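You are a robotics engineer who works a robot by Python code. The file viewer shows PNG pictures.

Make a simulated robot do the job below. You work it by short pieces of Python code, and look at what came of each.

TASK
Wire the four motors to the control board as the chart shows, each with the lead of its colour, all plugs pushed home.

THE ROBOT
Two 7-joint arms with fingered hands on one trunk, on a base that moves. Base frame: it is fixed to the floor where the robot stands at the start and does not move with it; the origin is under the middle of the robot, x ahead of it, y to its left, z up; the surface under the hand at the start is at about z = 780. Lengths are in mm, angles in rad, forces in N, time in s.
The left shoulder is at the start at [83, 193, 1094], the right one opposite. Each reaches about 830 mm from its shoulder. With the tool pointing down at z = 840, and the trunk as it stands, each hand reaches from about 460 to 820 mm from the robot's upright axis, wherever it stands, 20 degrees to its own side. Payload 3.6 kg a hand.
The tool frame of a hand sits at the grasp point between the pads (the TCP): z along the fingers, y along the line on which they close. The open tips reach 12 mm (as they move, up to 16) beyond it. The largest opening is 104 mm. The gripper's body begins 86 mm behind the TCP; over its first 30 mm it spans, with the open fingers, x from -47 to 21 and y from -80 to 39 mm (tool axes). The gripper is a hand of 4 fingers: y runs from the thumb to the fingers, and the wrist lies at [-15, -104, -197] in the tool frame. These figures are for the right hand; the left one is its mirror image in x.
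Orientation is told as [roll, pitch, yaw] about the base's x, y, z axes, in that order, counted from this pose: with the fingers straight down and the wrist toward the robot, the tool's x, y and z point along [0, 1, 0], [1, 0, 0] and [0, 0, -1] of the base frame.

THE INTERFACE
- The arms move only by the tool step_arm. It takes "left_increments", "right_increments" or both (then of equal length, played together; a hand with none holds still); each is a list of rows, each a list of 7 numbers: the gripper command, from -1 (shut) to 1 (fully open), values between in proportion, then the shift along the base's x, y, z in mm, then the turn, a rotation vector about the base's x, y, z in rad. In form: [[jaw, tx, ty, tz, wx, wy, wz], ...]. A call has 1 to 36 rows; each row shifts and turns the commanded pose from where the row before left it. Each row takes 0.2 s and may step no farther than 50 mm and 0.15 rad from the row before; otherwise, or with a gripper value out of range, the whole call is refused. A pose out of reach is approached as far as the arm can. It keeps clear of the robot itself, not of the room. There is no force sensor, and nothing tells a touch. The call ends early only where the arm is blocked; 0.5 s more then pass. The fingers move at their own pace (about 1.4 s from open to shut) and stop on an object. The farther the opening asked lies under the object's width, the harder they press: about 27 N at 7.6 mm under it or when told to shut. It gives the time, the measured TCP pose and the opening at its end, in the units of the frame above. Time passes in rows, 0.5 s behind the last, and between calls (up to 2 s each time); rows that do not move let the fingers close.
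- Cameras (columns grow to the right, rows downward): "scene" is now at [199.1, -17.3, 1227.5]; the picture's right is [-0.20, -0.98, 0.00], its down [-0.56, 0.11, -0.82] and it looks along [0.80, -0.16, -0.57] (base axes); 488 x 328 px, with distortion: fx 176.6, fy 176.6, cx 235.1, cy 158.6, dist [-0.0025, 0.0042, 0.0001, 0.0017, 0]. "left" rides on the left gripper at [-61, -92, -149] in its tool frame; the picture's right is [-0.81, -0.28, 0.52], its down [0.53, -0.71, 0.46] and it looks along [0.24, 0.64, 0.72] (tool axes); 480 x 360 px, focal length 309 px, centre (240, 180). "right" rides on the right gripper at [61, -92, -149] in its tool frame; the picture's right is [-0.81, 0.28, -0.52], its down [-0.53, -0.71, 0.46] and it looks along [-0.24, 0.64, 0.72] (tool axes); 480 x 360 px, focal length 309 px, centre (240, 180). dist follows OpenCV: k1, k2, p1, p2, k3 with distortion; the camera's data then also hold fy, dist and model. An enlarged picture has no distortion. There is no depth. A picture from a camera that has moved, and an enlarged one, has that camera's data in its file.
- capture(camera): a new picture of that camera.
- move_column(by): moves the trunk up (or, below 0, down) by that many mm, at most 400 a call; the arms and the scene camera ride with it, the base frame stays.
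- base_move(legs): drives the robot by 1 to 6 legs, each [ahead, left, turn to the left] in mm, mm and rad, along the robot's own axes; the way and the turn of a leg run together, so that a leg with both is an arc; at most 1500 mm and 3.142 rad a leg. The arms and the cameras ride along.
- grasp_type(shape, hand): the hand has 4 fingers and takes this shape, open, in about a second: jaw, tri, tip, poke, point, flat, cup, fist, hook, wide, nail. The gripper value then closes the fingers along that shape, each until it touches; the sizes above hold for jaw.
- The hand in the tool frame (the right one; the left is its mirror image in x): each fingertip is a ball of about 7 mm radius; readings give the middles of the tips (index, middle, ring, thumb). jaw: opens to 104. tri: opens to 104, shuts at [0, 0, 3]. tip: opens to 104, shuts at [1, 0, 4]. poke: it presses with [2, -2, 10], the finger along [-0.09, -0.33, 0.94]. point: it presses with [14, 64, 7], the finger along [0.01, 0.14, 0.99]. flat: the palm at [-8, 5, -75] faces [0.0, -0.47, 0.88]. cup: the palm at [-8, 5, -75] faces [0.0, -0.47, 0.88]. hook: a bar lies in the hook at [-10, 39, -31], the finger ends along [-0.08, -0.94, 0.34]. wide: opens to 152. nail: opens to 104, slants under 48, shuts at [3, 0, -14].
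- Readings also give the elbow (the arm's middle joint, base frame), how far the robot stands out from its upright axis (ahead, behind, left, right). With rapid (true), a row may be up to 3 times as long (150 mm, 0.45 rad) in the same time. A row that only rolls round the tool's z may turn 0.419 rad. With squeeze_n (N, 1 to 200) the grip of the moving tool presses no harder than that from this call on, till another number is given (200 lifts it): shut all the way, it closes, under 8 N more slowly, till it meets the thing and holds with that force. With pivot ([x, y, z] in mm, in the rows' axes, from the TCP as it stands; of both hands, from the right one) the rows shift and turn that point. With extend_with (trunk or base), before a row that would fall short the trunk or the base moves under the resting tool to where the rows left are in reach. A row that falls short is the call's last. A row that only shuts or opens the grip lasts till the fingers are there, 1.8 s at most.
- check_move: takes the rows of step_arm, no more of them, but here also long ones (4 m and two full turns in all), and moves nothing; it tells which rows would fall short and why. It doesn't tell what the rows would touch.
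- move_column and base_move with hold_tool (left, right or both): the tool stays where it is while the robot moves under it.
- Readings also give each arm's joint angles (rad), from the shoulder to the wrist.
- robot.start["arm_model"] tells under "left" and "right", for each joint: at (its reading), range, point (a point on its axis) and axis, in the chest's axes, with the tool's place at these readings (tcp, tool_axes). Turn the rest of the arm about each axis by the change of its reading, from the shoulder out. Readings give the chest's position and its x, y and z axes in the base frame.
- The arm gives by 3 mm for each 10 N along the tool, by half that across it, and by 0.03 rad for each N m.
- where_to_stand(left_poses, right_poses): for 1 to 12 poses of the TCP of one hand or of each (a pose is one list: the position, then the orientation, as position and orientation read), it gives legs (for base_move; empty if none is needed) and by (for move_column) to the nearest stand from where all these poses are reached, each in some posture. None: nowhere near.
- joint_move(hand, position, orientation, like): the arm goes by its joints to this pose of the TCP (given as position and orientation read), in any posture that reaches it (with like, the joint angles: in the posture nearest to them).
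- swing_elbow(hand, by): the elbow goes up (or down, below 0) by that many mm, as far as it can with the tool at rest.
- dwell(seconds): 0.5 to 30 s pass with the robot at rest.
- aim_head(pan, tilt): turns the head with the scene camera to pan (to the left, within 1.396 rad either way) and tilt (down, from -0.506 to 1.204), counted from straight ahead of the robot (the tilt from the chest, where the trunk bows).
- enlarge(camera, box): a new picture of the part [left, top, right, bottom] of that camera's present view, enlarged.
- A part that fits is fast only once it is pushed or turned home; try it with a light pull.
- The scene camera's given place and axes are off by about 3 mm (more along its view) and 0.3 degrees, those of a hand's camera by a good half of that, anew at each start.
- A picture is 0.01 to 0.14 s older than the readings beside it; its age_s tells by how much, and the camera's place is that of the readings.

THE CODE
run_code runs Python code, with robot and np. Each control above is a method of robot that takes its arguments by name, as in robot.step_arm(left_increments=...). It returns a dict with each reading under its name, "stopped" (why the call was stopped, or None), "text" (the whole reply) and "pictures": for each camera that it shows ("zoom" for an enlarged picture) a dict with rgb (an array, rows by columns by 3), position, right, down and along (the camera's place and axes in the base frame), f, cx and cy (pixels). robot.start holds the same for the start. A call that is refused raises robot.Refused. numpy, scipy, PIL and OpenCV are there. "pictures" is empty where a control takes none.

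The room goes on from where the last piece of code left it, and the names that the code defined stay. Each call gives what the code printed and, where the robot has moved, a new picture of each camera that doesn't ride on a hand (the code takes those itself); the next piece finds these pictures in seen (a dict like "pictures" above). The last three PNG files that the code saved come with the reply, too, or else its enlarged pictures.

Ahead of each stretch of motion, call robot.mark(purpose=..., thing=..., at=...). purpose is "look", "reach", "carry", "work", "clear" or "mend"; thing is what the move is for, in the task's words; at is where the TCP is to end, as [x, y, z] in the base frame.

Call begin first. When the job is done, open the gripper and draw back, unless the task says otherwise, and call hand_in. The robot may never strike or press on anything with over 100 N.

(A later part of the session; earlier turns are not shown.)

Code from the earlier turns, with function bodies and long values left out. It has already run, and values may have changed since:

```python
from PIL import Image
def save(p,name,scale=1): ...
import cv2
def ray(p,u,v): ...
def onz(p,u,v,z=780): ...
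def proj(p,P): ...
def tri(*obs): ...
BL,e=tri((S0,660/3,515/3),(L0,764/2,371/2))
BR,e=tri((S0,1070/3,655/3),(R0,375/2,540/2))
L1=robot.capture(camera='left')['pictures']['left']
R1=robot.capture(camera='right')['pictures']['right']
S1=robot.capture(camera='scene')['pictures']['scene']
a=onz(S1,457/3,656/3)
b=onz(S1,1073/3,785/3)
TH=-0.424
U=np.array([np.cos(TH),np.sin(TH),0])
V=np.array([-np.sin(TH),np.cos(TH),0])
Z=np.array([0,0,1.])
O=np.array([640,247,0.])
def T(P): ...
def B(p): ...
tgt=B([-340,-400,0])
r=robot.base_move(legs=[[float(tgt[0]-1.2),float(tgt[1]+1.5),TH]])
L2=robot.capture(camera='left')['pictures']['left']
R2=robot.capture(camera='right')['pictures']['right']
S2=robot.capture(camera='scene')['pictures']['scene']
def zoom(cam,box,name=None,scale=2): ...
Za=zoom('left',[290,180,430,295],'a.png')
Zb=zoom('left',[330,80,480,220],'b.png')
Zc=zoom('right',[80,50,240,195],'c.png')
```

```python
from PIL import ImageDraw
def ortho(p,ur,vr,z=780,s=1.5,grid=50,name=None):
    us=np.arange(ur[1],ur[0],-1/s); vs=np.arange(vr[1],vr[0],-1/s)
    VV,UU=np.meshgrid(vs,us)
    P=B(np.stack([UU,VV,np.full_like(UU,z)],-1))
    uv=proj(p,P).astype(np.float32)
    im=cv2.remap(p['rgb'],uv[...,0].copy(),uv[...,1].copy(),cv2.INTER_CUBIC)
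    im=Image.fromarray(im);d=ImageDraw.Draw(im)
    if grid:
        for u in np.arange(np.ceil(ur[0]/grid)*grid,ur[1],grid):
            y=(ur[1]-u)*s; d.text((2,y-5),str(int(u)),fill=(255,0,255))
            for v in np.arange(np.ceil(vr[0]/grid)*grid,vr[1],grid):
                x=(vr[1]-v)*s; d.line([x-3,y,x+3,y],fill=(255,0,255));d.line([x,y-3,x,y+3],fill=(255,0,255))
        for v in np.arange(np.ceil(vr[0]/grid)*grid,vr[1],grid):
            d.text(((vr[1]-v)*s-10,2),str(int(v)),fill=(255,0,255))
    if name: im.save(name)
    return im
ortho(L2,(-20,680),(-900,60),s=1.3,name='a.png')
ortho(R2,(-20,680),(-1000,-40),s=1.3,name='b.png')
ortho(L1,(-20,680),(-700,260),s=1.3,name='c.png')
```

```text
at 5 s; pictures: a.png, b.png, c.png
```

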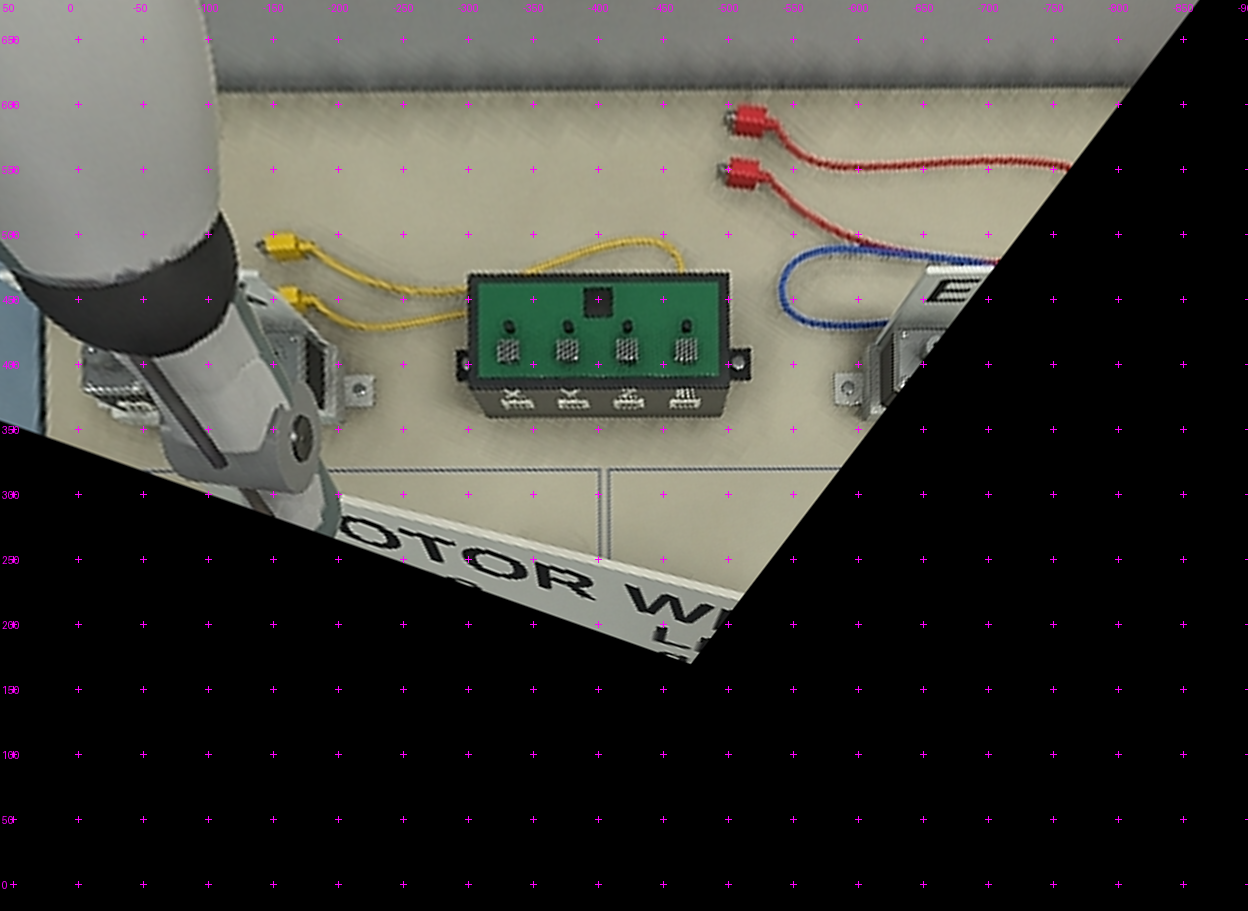

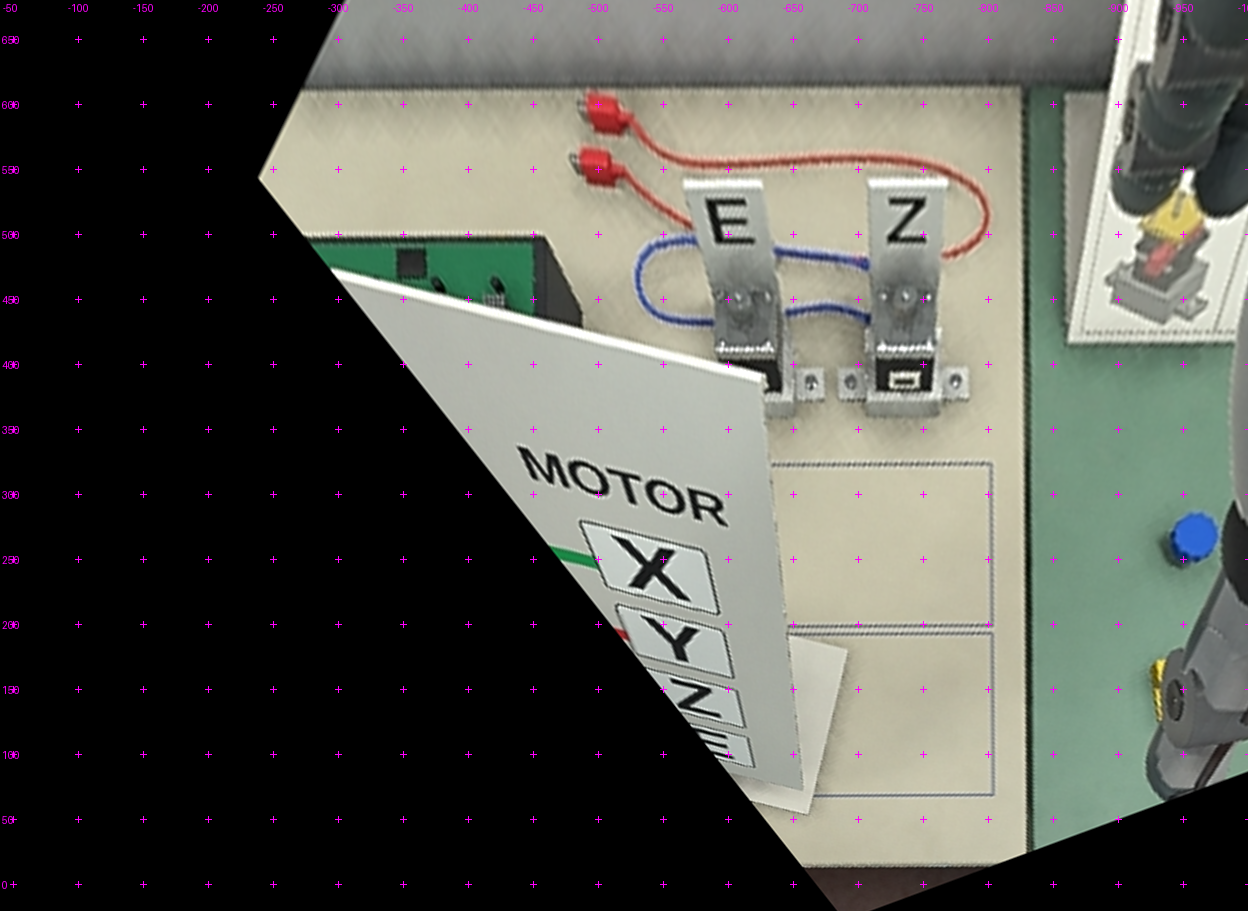

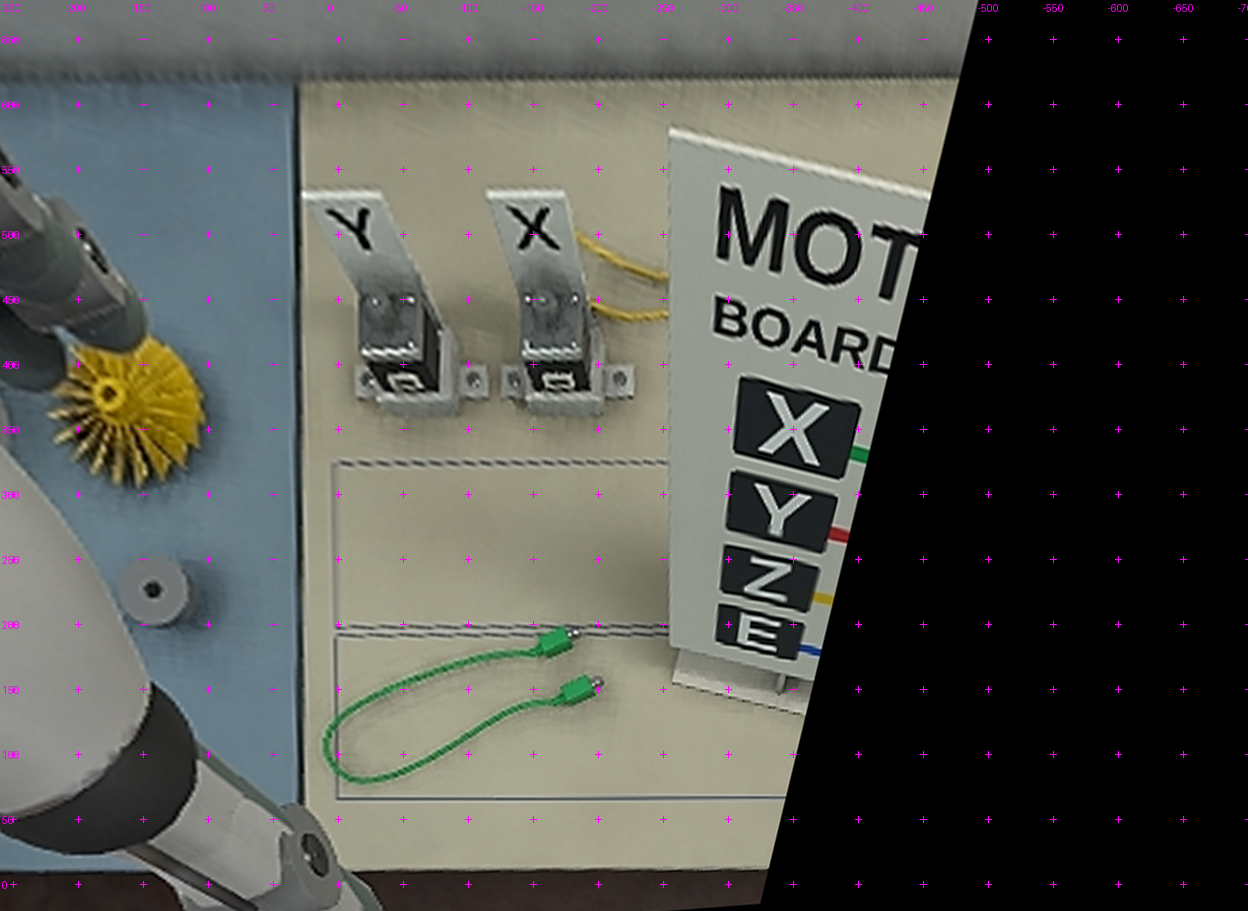

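```python
Zg=zoom('scene',[280,120,488,280],'z.png')
ortho(Zg,(-60,680),(-1900,-700),s=1.1,grid=100,name='a.png')
ortho(S1,(-60,680),(-200,900),s=1.1,grid=100,name='b.png')
print(T([167.8,-12.6,0]))
```

```text
[-323.6 -430.9    0. ]
at 5 s; pictures: z.png, a.png, b.png
```

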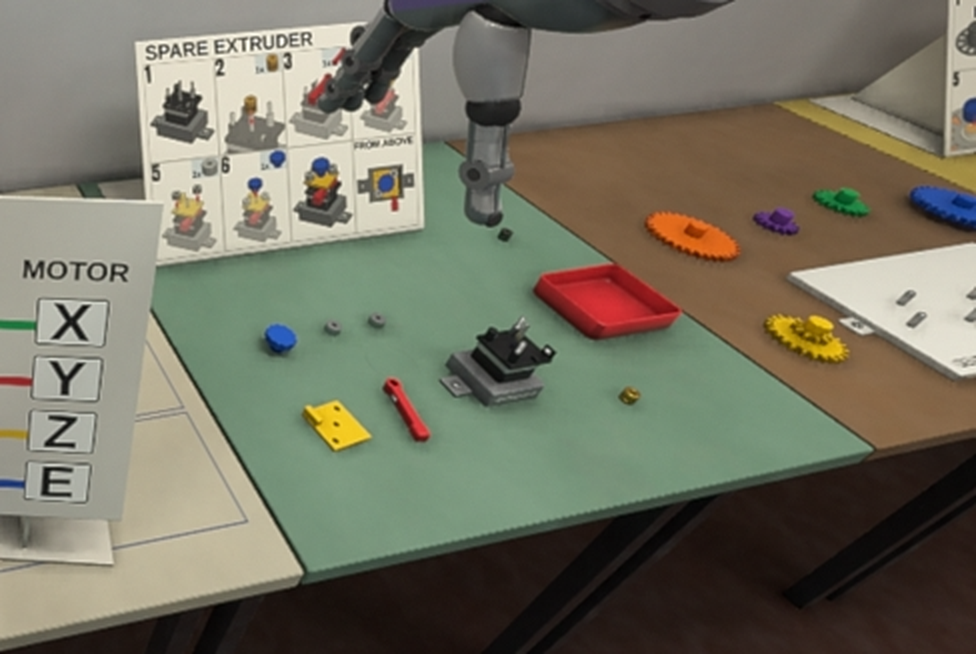

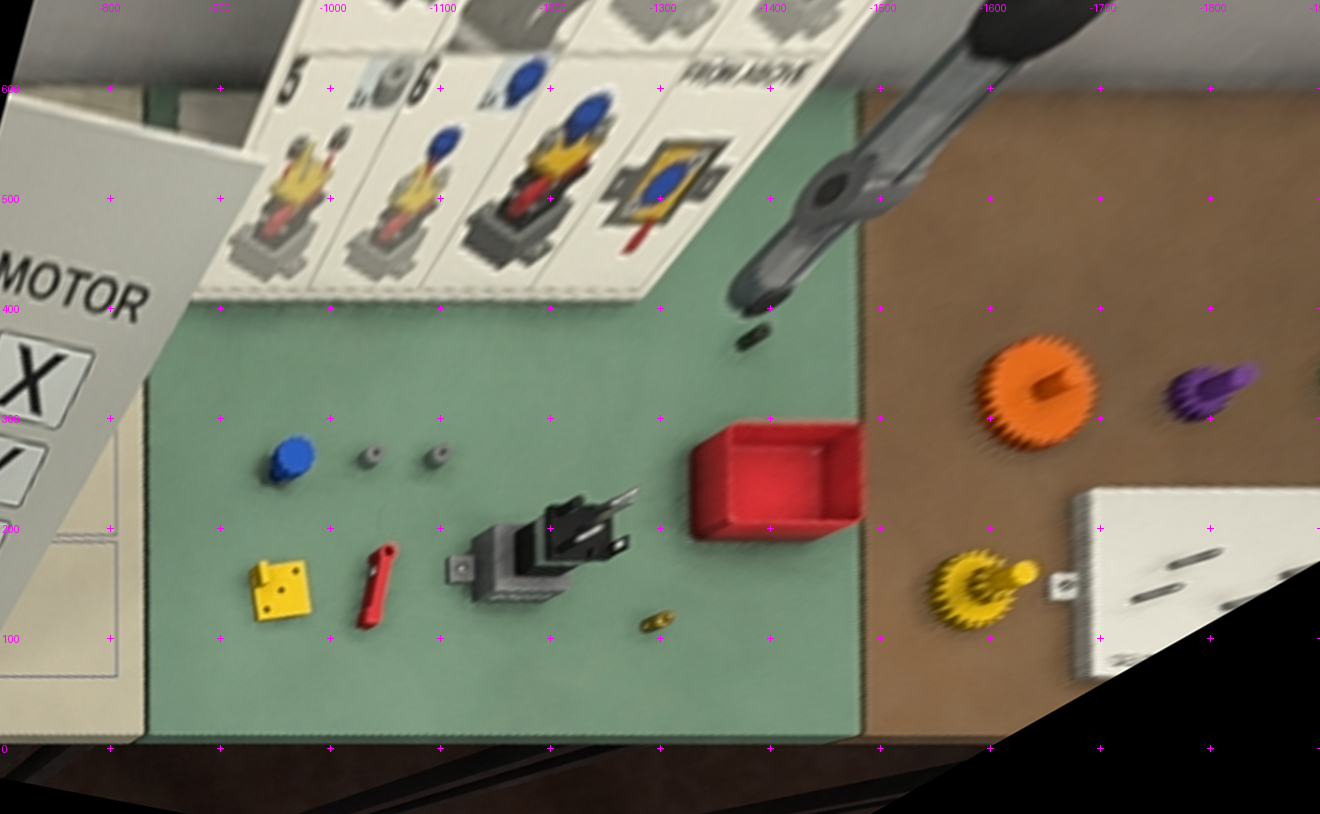

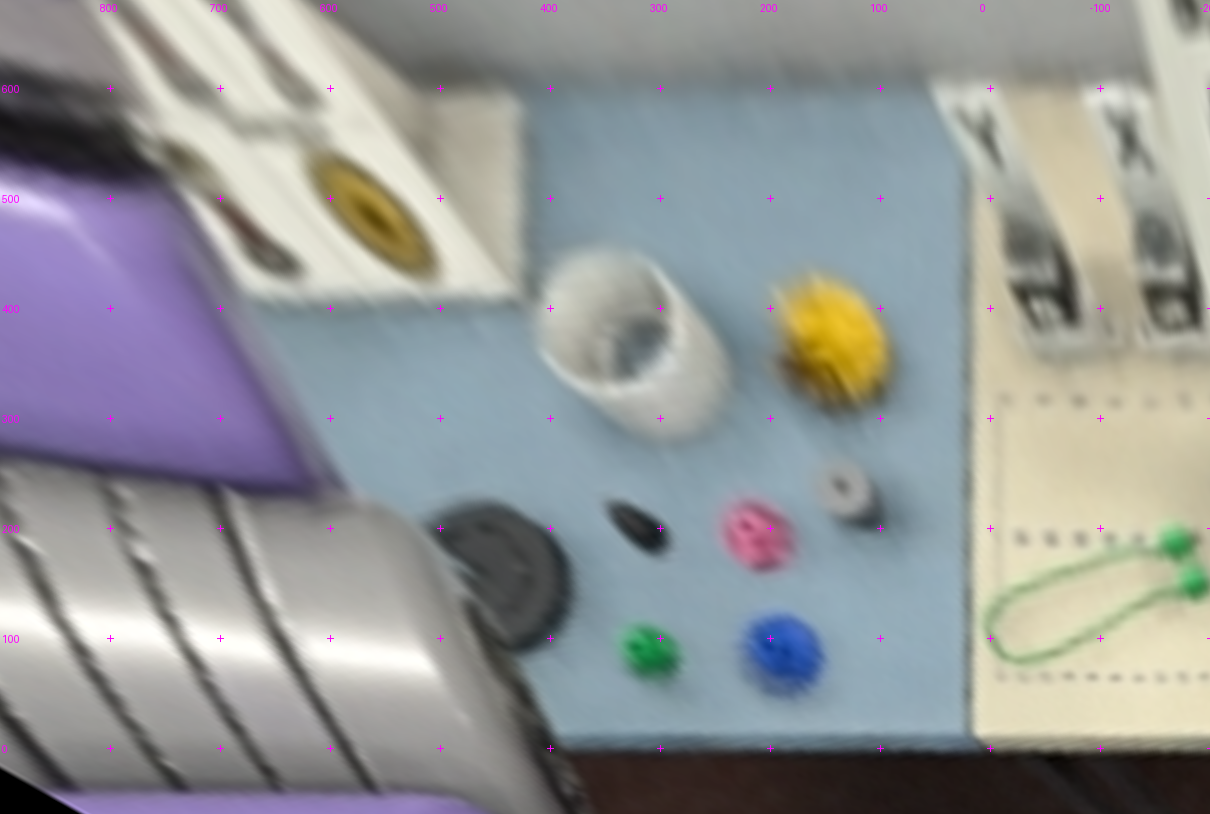

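```python
robot.mark(purpose='look',thing='table edge and the room for the base',at=[715.6,-198.7,1271.3])
r=robot.aim_head(pan=0.0,tilt=1.15)
S3=robot.capture(camera='scene')['pictures']['scene'];save(S3,'s.png',3)
print(S3['position'],T(S3['position']))
def pose(P,yaw,pitch=0,roll=0): return [float(x) for x in B(P)]+[roll,pitch,yaw+TH]
for P in ([526,180,1095],[547,-505,790],[587,-510,790],[340,-400,810]):
    w=robot.where_to_stand(left_poses=[pose(P,0)])
    print(P,w['text'])
```

```text
[ 222.7  -36.  1411.2] [-263.9 -429.6 1411.2]
[526, 180, 1095] legs: [[300.0, 75.0, 0.0], [0.0, 0.0, -0.262]]
by: -100.0
[547, -505, 790] legs: [[225.0, -75.0, 0.0]]
by: -300.0
[587, -510, 790] legs: [[300.0, -75.0, 0.0]]
by: -200.0
[340, -400, 810] legs: [[75.0, -75.0, 0.0]]
by: -100.0
at 7 s; pictures: scene, s.png
```

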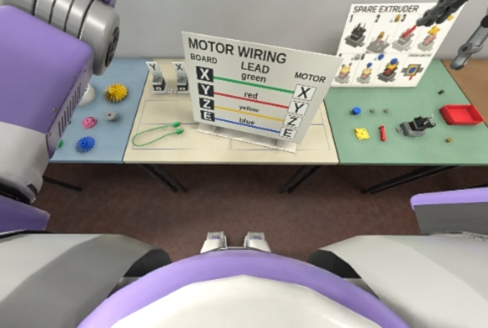

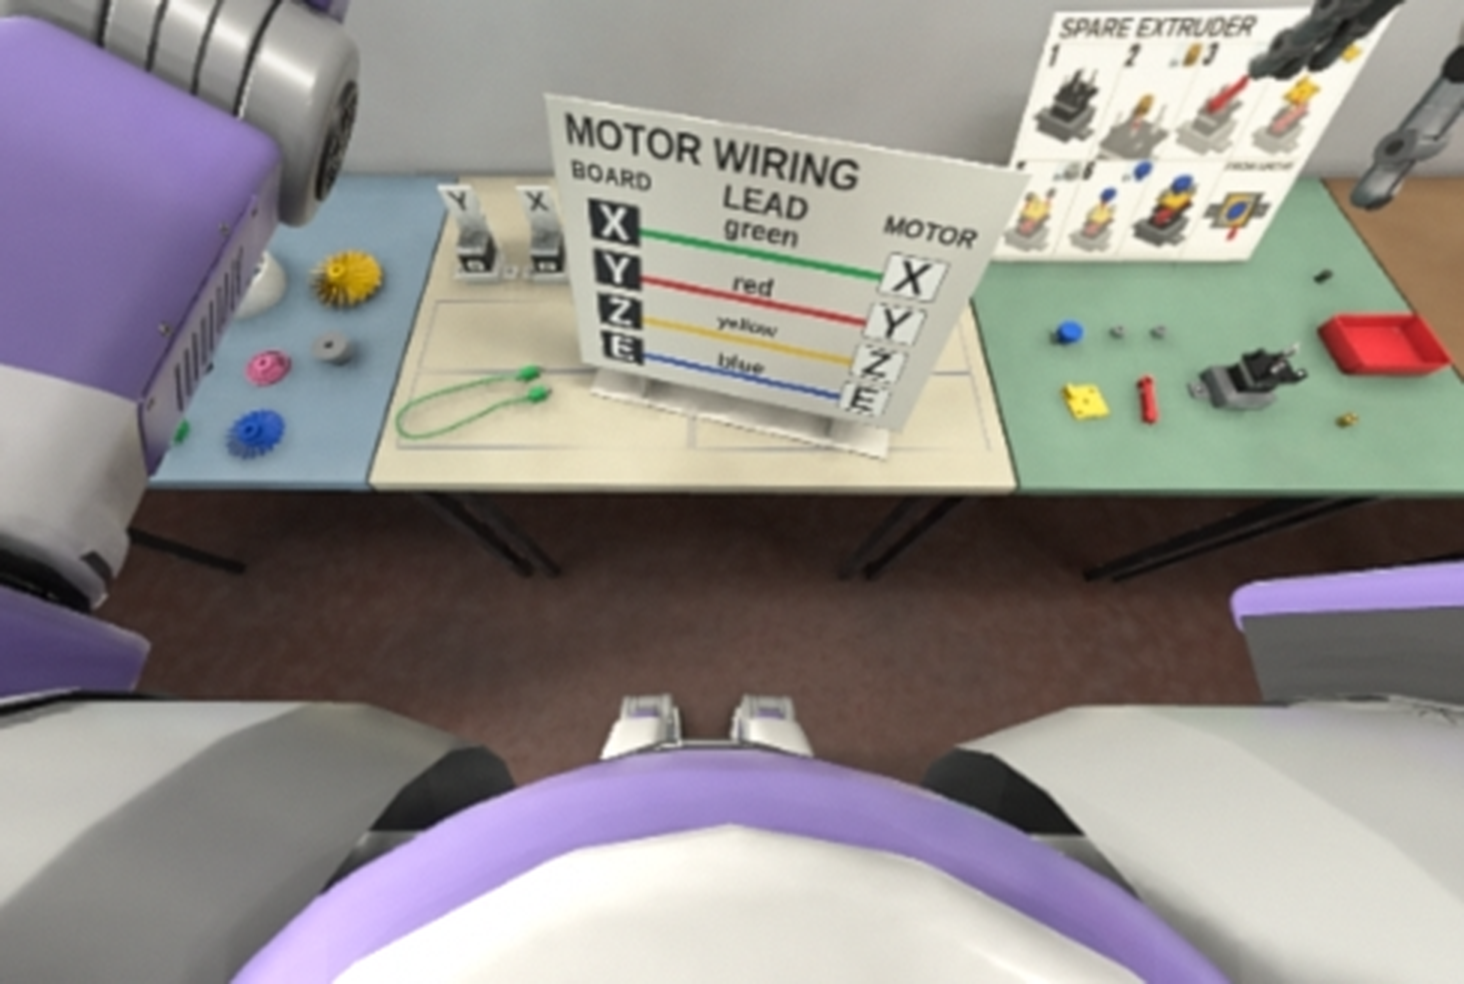

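```python
def zoomat(cam,ref,Pt,k=6,name=None,scale=2):
    # ref: a current picture of that camera, Pt in table coords
    uv=proj(ref,B(Pt)); H,W=ref['rgb'].shape[:2]
    w,h=W/k,H/k
    l=min(max(uv[0]-w/2,0),W-w); t=min(max(uv[1]-h/2,0),H-h)
    return zoom(cam,[round(l),round(t),round(l)+round(w),round(t)+round(h)],name,scale)
Zr=zoomat('left',L2,[565,-510,786],6,'a.png')
Zm=zoomat('right',R2,[362,-735,815],6,'b.png')
Zr2=zoomat('right',R2,[565,-510,786],6,'c.png')
Zy=zoomat('left',L2,[470,-170,786],6)
```

```text
at 7 s; pictures: a.png, b.png, c.png
```

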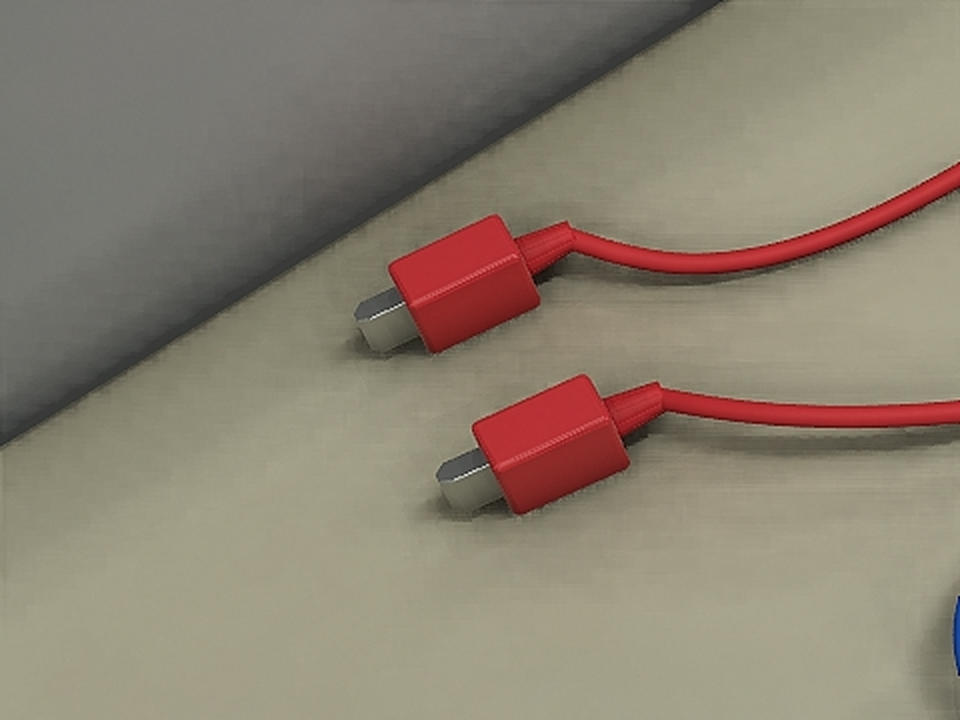

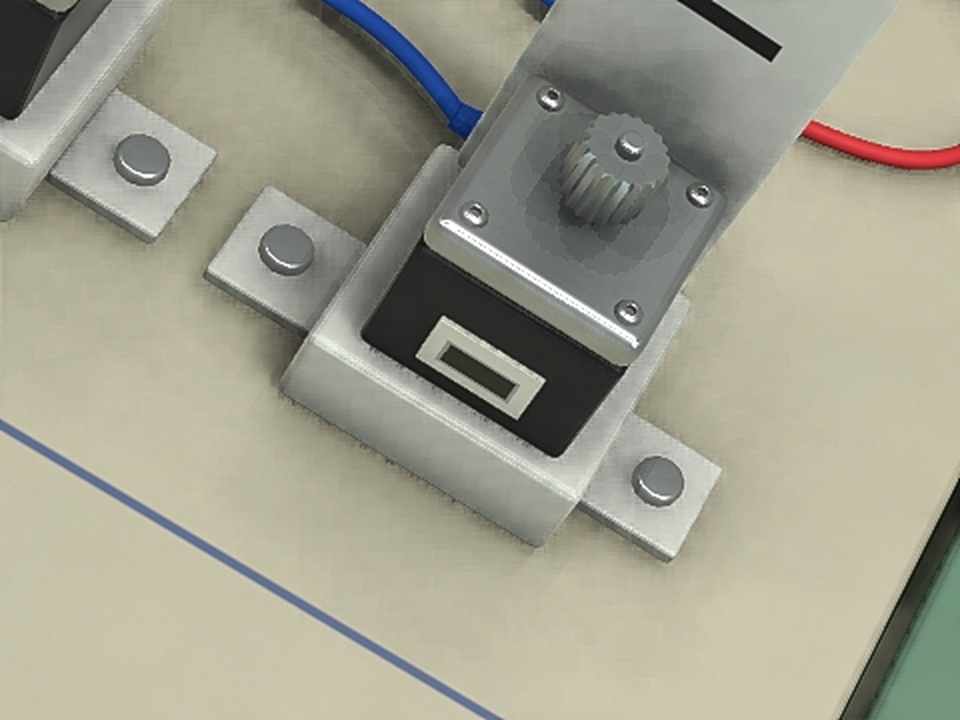

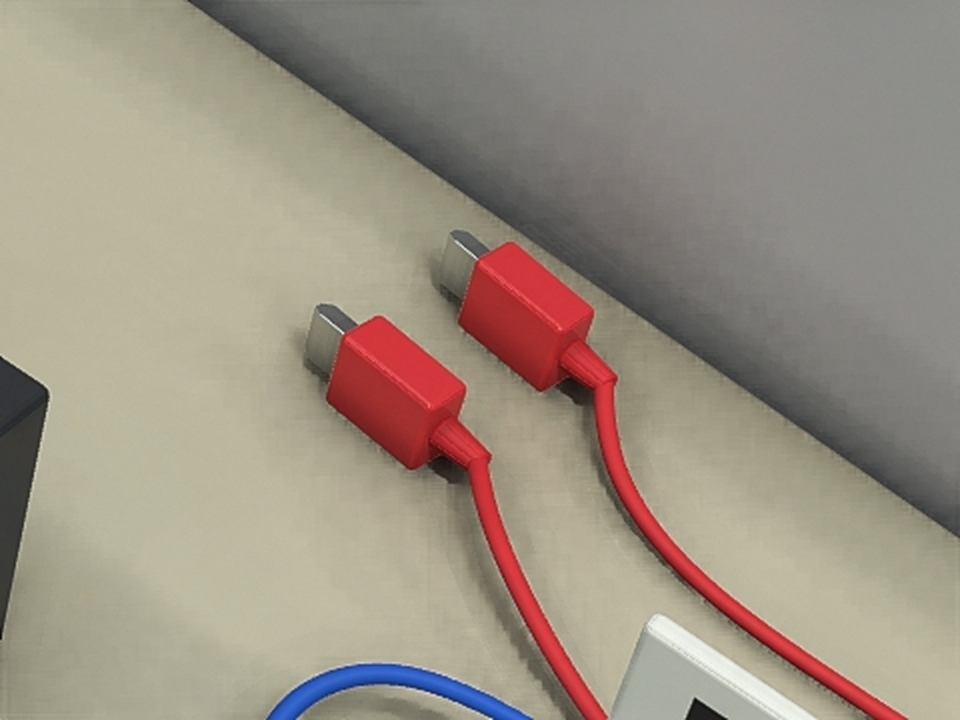

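```python
def tt(*obs):
    P,e=tri(*[(p,u/2-0.25,v/2-0.25) for p,u,v in obs]); return T(P),e
print('near red top FL',tt((Zr,495,468),(Zr2,344,343)))
print('near red top BL',tt((Zr,472,426),(Zr2,379,315)))
print('near red top BR',tt((Zr,586,373),(Zr2,467,387)))
print('near red top FR',tt((Zr,609,416),(Zr2,429,409)))
print('near red bot FL',tt((Zr,519,515),(Zr2,327,397)))
print('near red bot FR',tt((Zr,631,463),(Zr2,411,469)))
print('relief end',tt((Zr,661,396),(Zr2,482,464)))
def onu(p,u,v,uu):
    o,d=ray(p,u,v); o=T(o); d=np.array([d@U,d@V,d[2]]); return o+d*(uu-o[0])/d[0]
def onzt(p,u,v,z=780): return T(onz(p,u,v,z))
a=onzt(Zm,281/2,390/2);b=onzt(Zm,540/2,548/2);print(a,b)
u0=(a[0]+b[0])/2
for n,uv in dict(baseTL=(308,338),baseTR=(578,497)).items(): print(n,onu(Zm,uv[0]/2,uv[1]/2,u0))
for du in (3,5,6):
  for n,uv in dict(botL=(362,338),botR=(558,459),f1=(443,316),f2=(546,378),f3=(520,421),f4=(416,357),h1=(447,342),h2=(517,384),h3=(505,404),h4=(435,361),top=(440,222)).items(): print(du,n,onu(Zm,uv[0]/2,uv[1]/2,u0+du))
save(Zy,'a.png',2)
Zgr=zoomat('scene',S3,[170,-175,786],6,'b.png')
Zb6=zoomat('left',L2,[360,-400,810],4,'c.png')
```

```text
near red top FL (array([ 530.4, -498.3,  804. ]), [1.0, 1.0])
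near red top BL (array([ 539.1, -499.5,  806.7]), [0.7, 0.7])
near red top BR (array([ 536. , -520.3,  807.3]), [0.8, 0.8])
near red top FR (array([ 526. , -518.7,  806.8]), [1.1, 1.1])
near red bot FL (array([ 528. , -498.4,  790.6]), [0.4, 0.4])
near red bot FR (array([ 525.1, -518.9,  790.7]), [0.9, 0.9])
relief end (array([ 530.1, -529.3,  797.6]), [0.6, 0.6])
[ 358.5 -709.4  780. ] [ 358.9 -764.   780. ]
baseTL [ 358.7 -708.5  798.4]
baseTR [ 358.7 -763.6  801. ]
3 botL [ 361.7 -716.3  803.1]
3 botR [ 361.7 -756.9  803.5]
3 f1 [ 361.7 -725.9  821.9]
3 f2 [ 361.7 -746.6  822.7]
3 f3 [ 361.7 -747.4  807.3]
3 f4 [ 361.7 -726.   807. ]
3 h1 [ 361.7 -729.   815.9]
3 h2 [ 361.7 -743.1  816.5]
3 h3 [ 361.7 -743.5  809.3]
3 h4 [ 361.7 -729.1  809. ]
3 top [ 361.7 -716.7  844.6]
5 botL [ 363.7 -716.3  800.2]
5 botR [ 363.7 -757.1  800.6]
5 f1 [ 363.7 -725.9  819.2]
5 f2 [ 363.7 -746.7  819.9]
5 f3 [ 363.7 -747.5  804.4]
5 f4 [ 363.7 -726.   804.1]
5 h1 [ 363.7 -729.   813.1]
5 h2 [ 363.7 -743.2  813.7]
5 h3 [ 363.7 -743.6  806.4]
5 h4 [ 363.7 -729.2  806.2]
5 top [ 363.7 -716.7  842. ]
6 botL [ 364.7 -716.3  798.8]
6 botR [ 364.7 -757.2  799.2]
6 f1 [ 364.7 -725.9  817.8]
6 f2 [ 364.7 -746.8  818.5]
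6 f3 [ 364.7 -747.6  803. ]
6 f4 [ 364.7 -726.   802.7]
6 h1 [ 364.7 -729.   811.7]
6 h2 [ 364.7 -743.3  812.3]
6 h3 [ 364.7 -743.6  805. ]
6 h4 [ 364.7 -729.2  804.8]
6 top [ 364.7 -716.7  840.6]
at 7 s; pictures: a.png, b.png, c.png
```

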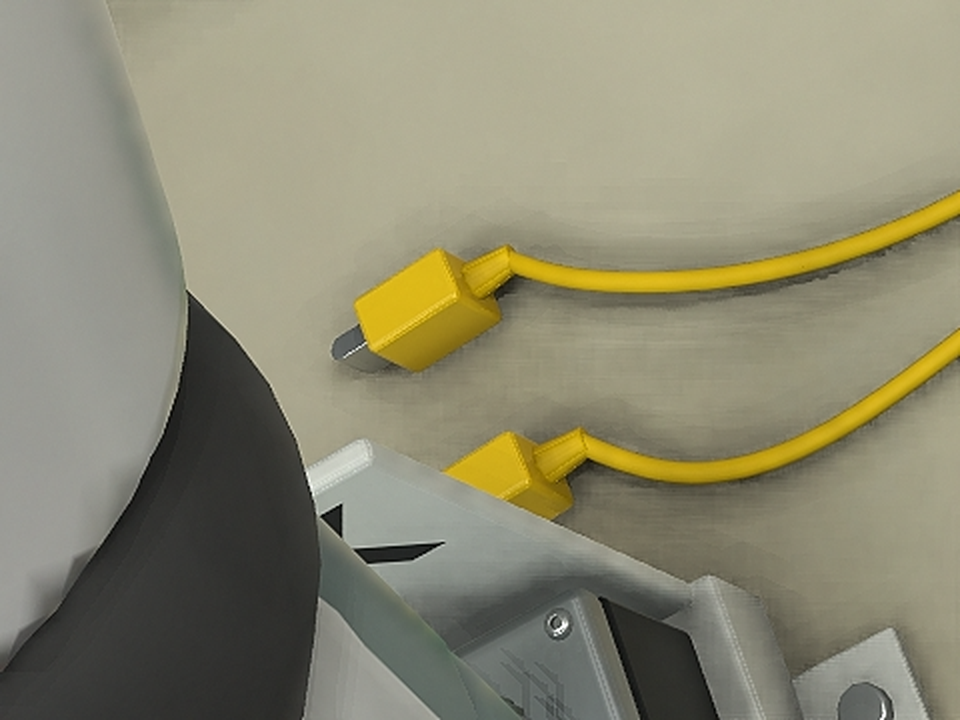

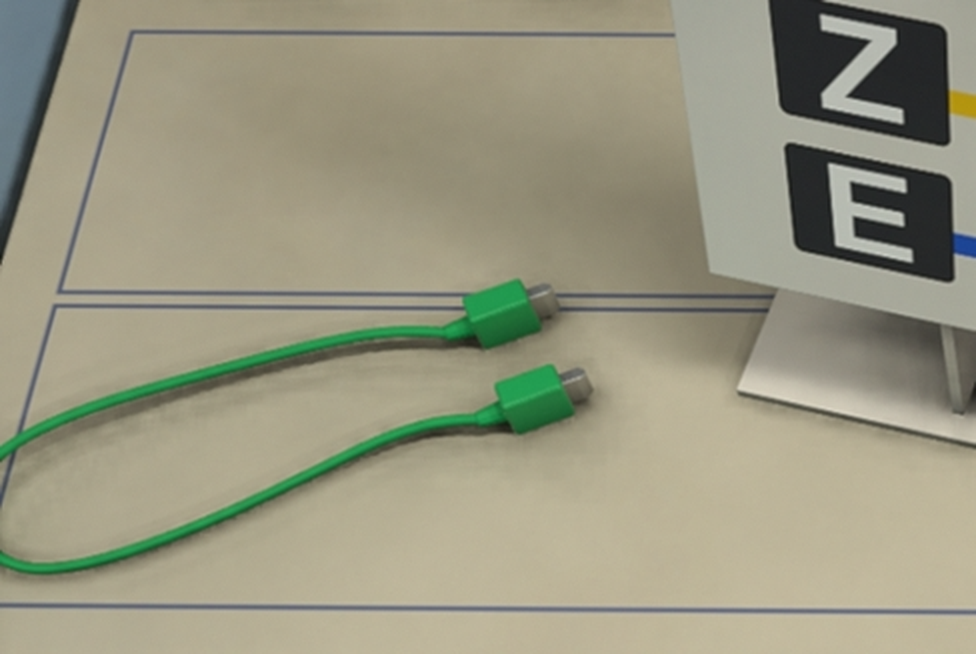

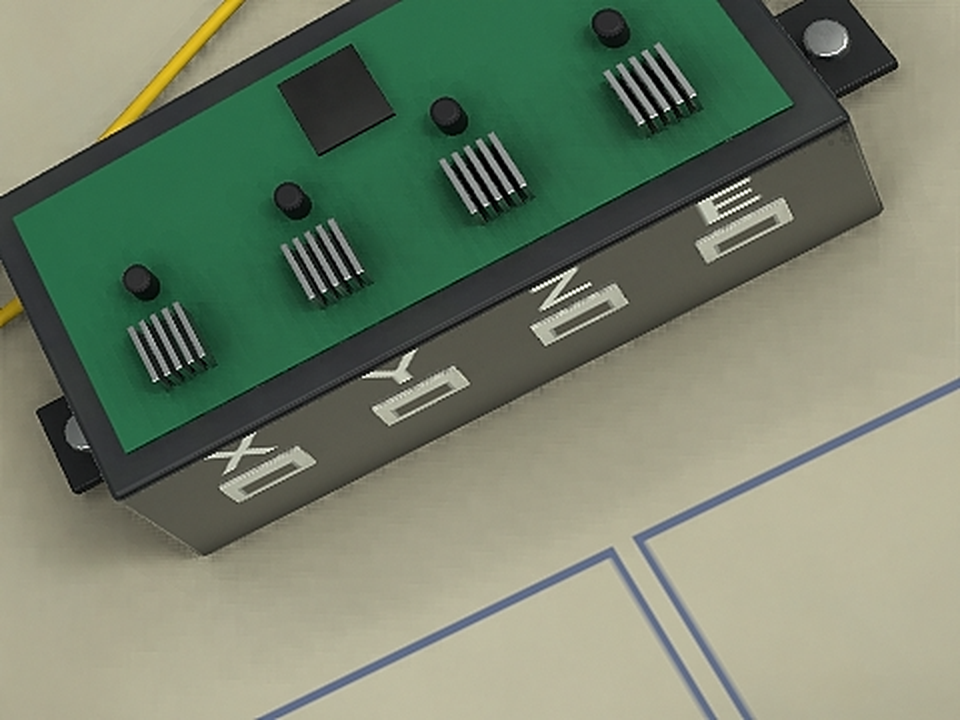

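```python
from scipy.spatial.transform import Rotation as Rot, Slerp
from scipy.optimize import least_squares
np.set_printoptions(precision=2,suppress=True,linewidth=170)
RZ0=np.array([[0,1,0],[1,0,0],[0,0,-1.]]).T
RT=np.stack([U,V,Z],1)   # table axes in base frame
st={}
def upd(r):
    for k,v in r.items():
        if k not in('pictures','text'): st[k]=v
    return r
upd(r)
def Rb(rpy): return Rot.from_euler('xyz',rpy).as_matrix()@RZ0
def cur(h): # position (table), rotation (table axes)
    return T(st[h+'_position']), RT.T@Rb(st[h+'_orientation'])
def ori(yaw,pitch=0,roll=0): # degrees, table axes
    return Rot.from_euler('xyz',[roll,pitch,yaw],degrees=True).as_matrix()@RZ0
def eul(R): return Rot.from_matrix(R@RZ0.T).as_euler('xyz',degrees=True)[::-1]
def show(*hs):
    for h in hs or ('left','right'):
        p,R=cur(h);print(h,'p',p,'ypr',eul(R),'w',st[h+'_grip_width'],'q',st[h+'_joint angles'],'elb',T(st[h+'_elbow']))
    x,y,a=st['robot x, y, heading'];print('base',T([x,y,0])[:2],round(a-TH,3),'chest',T(st['chest position']),'pitch',round(float(np.arcsin(st['chest axes'][2][0])),3),'stopped',st.get('stopped'),'t',st['time_s'])
AM=robot.start['arm_model']
def fk(h,q,chest=None):
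    m=AM[h];R=np.eye(3);t=np.zeros(3);pts=[]
    for i in range(7):
        p=np.array(m['point'][i]);a=np.array(m['axis'][i]);a/=np.linalg.norm(a)
        pts.append(R@p+t)
        Ri=Rot.from_rotvec(a*(q[i]-m['at'][i])).as_matrix()
        t=R@(p-Ri@p)+t;R=R@Ri
    P=R@np.array(m['tcp'])+t;Rt=R@np.array(m['tool_axes']).T
    cp,cR=chest if chest is not None else chest_now()
    return cp+cR@P,cR@Rt,cp+np.array(pts)@cR.T
def chest_now(): return T(st['chest position']),RT.T@np.array(st['chest axes']).T
def chest_at(u,v,z,yaw=0):
    f=(1314-z)/208.5; x=-17+81.5*f; p=0.127+0.449*f
    Rz=Rot.from_euler('z',yaw,degrees=True).as_matrix()
    return np.array([u,v,z])+Rz@np.array([x,0,0]),Rz@Rot.from_euler('y',p).as_matrix()
def ik(h,P,R,q0,chest=None,w=3.):
    lo,hi=np.array(AM[h]['range']).T;q0=np.clip(q0,lo+1e-3,hi-1e-3)
    def f(q):
        p,Rt,_=fk(h,q,chest)
        return np.r_[p-P,300*Rot.from_matrix(Rt@R.T).as_rotvec(),w*(q-q0)*.3]
    s=least_squares(f,q0,bounds=(lo,hi));e=f(s.x)
    return s.x,np.linalg.norm(e[:3]),np.linalg.norm(e[3:6])/300
for h in('left','right'):
    p,R,pts=fk(h,st[h+'_joint angles']);print(p,eul(R),pts[3],pts[5])
show()
def mkrows(h,wps,g0=None,vmax=45,wmax=0.13,start=None):
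    """wps: list of (P,R,grip[,vmax]) in table axes; straight pieces"""
    p0,R0_=start or cur(h);rows=[]
    g=G[h] if g0 is None else g0
    for wp in wps:
        P,R,g1=np.array(wp[0],float),wp[1],wp[2]; vm=wp[3] if len(wp)>3 else vmax
        if R is None:R=R0_
        if g1 is None:g1=g
        d=P-p0;rv=Rot.from_matrix(R@R0_.T).as_rotvec()
        n=max(1,int(np.ceil(max(np.linalg.norm(d)/vm,np.linalg.norm(rv)/wmax)-1e-6)))
        for i in range(n): rows.append([float(g+(g1-g)*(i+1)/n)]+list(map(float,RT@d/n))+list(map(float,RT@rv/n)))
        p0,R0_,g=P,R,g1
    return rows
G={'left':1.,'right':1.}
def play(h,rows,**kw):
    for i in range(0,len(rows),36):
        r=upd(robot.step_arm(**{h+'_increments':rows[i:i+36]},**kw)); G[h]=rows[i:i+36][-1][0]
        if r['stopped']: print('STOPPED',r['stopped']);break
    return r
def chk(h,rows): print(robot.check_move(**{h+'_increments':rows[:36]})['text'])
def gw(w): return float(np.clip(w/52-1,-1,1))
# chart geometry from this stand
Zc1=zoomat('scene',S3,[237,-281,1124],4,'a.png');Zc2=zoomat('scene',S3,[137,-686,1124],4,'b.png')
q=st['left_joint angles']
for P,R,ch in (([174,-480,1074],ori(-14,8),None),([174,-400,1240],ori(-5,8),None),([512,190,1074],ori(0,5),chest_at(-190,-20,1200)),([512,190,1074],ori(0,5),chest_at(-170,-20,1200)),([512,190,1074],ori(0,5),chest_at(-170,-20,1105)),([512,190,1180],ori(0,5),chest_at(-170,-20,1200))):
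    q,e1,e2=ik('left',np.array(P,float),R,q,ch);print(P,q,round(e1,1),round(e2,3),fk('left',q,ch)[2][3])
```

```text
[ 252.88 -372.64 1270.71] [ 0.35 -0.07  0.05] [ -13.39 -208.13 1280.5 ] [ 148.14 -358.41 1467.93]
[  57.78 -781.24 1219.86] [ 0.59  0.04 -0.09] [-294.69 -930.47 1351.42] [ -46.35 -797.01 1417.23]
left p [ 253.17 -374.94 1269.6 ] ypr [ 0.29 -0.06 -0.  ] w 103.8 q [1.52, 0.138, -0.667, 1.307, 0.546, -1.841, 0.613] elb [ -13.95 -210.7  1281.  ]
right p [  58.22 -784.3  1219.6 ] ypr [ 0.46  0.06 -0.06] w 103.8 q [0.248, 1.669, 0.183, 2.128, 1.461, -1.237, 0.607] elb [-292.81 -933.42 1351.1 ]
base [-323.49 -430.84] 0.015 chest [-342.32 -428.26 1314.7 ] pitch 0.114 stopped None t 6.8
[174, -480, 1074] [ 1.13  0.07 -0.87  1.5   0.52 -1.69  0.68] 0.0 0.0 [ -49.31 -234.26 1161.31]
[174, -400, 1240] [ 1.45  0.19 -0.74  1.56  0.75 -2.01  0.76] 0.0 0.0 [ -17.77 -195.07 1259.14]
[512, 190, 1074] [ 1.81  0.31 -0.69  0.79  0.7  -1.47  0.22] 0.0 0.0 [ 159.43  249.21 1173.63]
[512, 190, 1074] [ 1.74  0.37 -0.68  0.98  0.71 -1.55  0.29] 0.0 0.0 [ 171.93  268.98 1154.83]
[512, 190, 1074] [ 2.09  0.38 -0.63  1.06  0.73 -1.78  0.3 ] 0.0 0.0 [ 208.4   272.47 1100.02]
[512, 190, 1180] [ 2.02  0.28 -0.68  0.71  0.71 -1.63  0.19] 0.0 0.0 [ 178.78  240.34 1237.82]
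at 7 s; pictures: a.png, b.png
```

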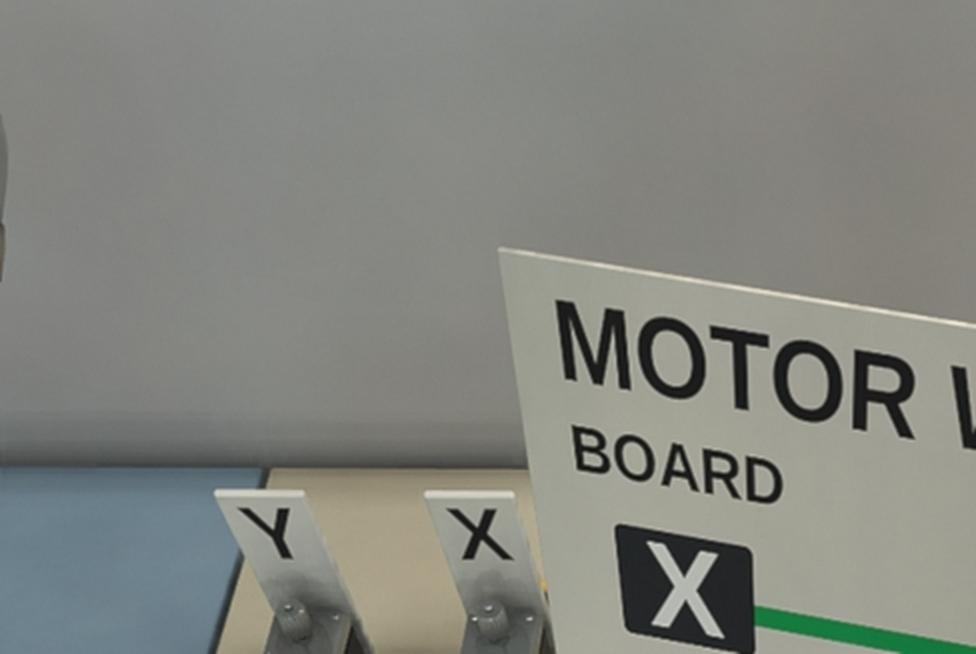

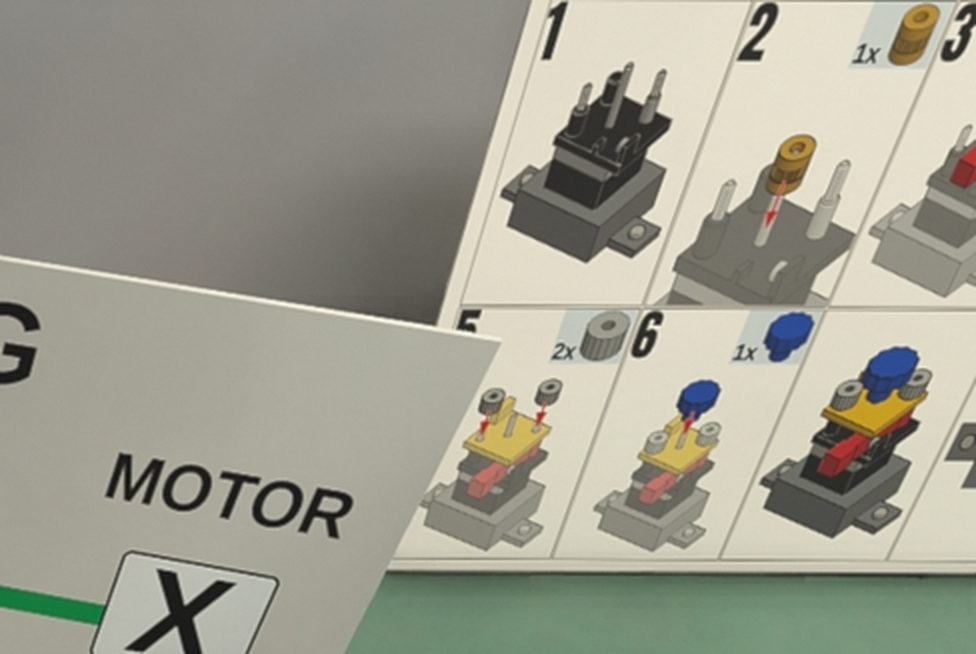

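```python
TL,e=tt((Zc1,499,249),(L1,753,173));print(TL,e)
TR,e=tt((Zc2,502,341),(Zc,289,463));print(TR,e)
print(onzt(Zc1,499/2,249/2,1124),onzt(Zc2,502/2,341/2,1124),onzt(Zc,289/2,463/2,1124))
for uv in((600,683),(955,631)): print(onzt(L2,uv[0]/2,uv[1]/2,1124))
print(T(BL),T(BR))
Zf=zoomat('scene',S3,[100,-470,800],3,'a.png')
# gap between table and wall
Zw=zoomat('right',R2,[613,-830,780],4,'b.png')
```

```text
[ 264.58 -275.07 1106.51] [1.2, 1.2]
[ 136.54 -686.54 1125.63] [4.6, 4.6]
[ 232.7  -283.46 1124.  ] [ 131.73 -687.75 1124.  ] [ 142.77 -683.98 1124.  ]
[ 221.3 -334.7 1124. ]
[ 188.29 -469.13 1124.  ]
[ 164.16 -261.63  835.73] [  62.52 -666.12  834.52]
at 7 s; pictures: a.png, b.png
```

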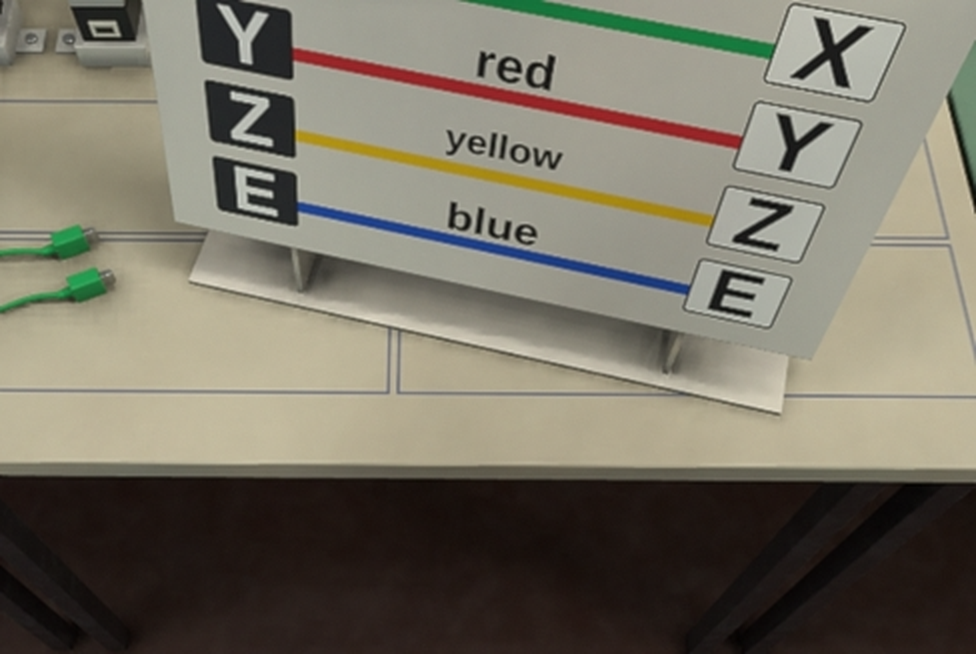

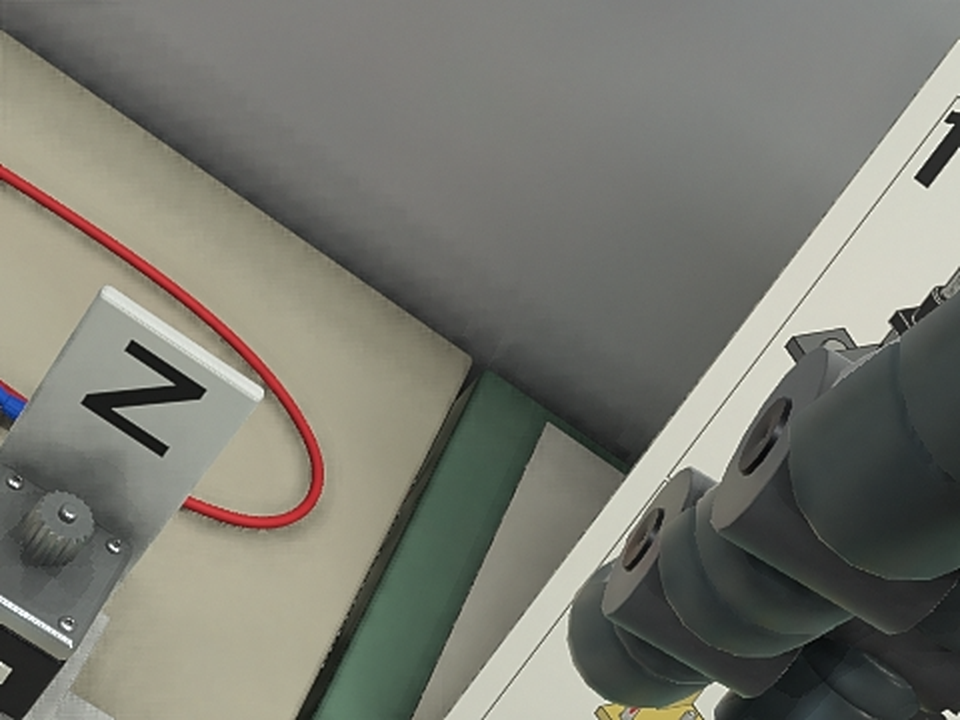

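```python
CH_G=np.array([175,-481.5,1080.]);CH_R=ori(-14,11)
rows=mkrows('left',[([200,-475,1180],CH_R,gw(70)),(CH_G-60*CH_R[:,2],None,gw(60),35),(CH_G,None,gw(50),25)])
robot.mark(purpose='reach',thing='wiring chart (it blocks the board)',at=list(B(CH_G)))
play('left',rows);show('left')
def cap(c,name=None,scale=2):
    p=robot.capture(camera=c)['pictures'][c]
    if name: save(p,name,scale)
    return p
cap('left','l.png');cap('right','r.png')
```

```text
left p [ 173.73 -480.91 1081.3 ] ypr [-14.09  10.77   0.11] w 49.4 q [1.347, 0.169, -1.14, 1.459, 0.817, -1.58, 0.843] elb [ -27.86 -207.1  1217.9 ]
base [-323.49 -430.84] 0.015 chest [-342.41 -428.3  1314.8 ] pitch 0.113 stopped None t 9.0
at 9 s; pictures: scene, l.png, r.png
```

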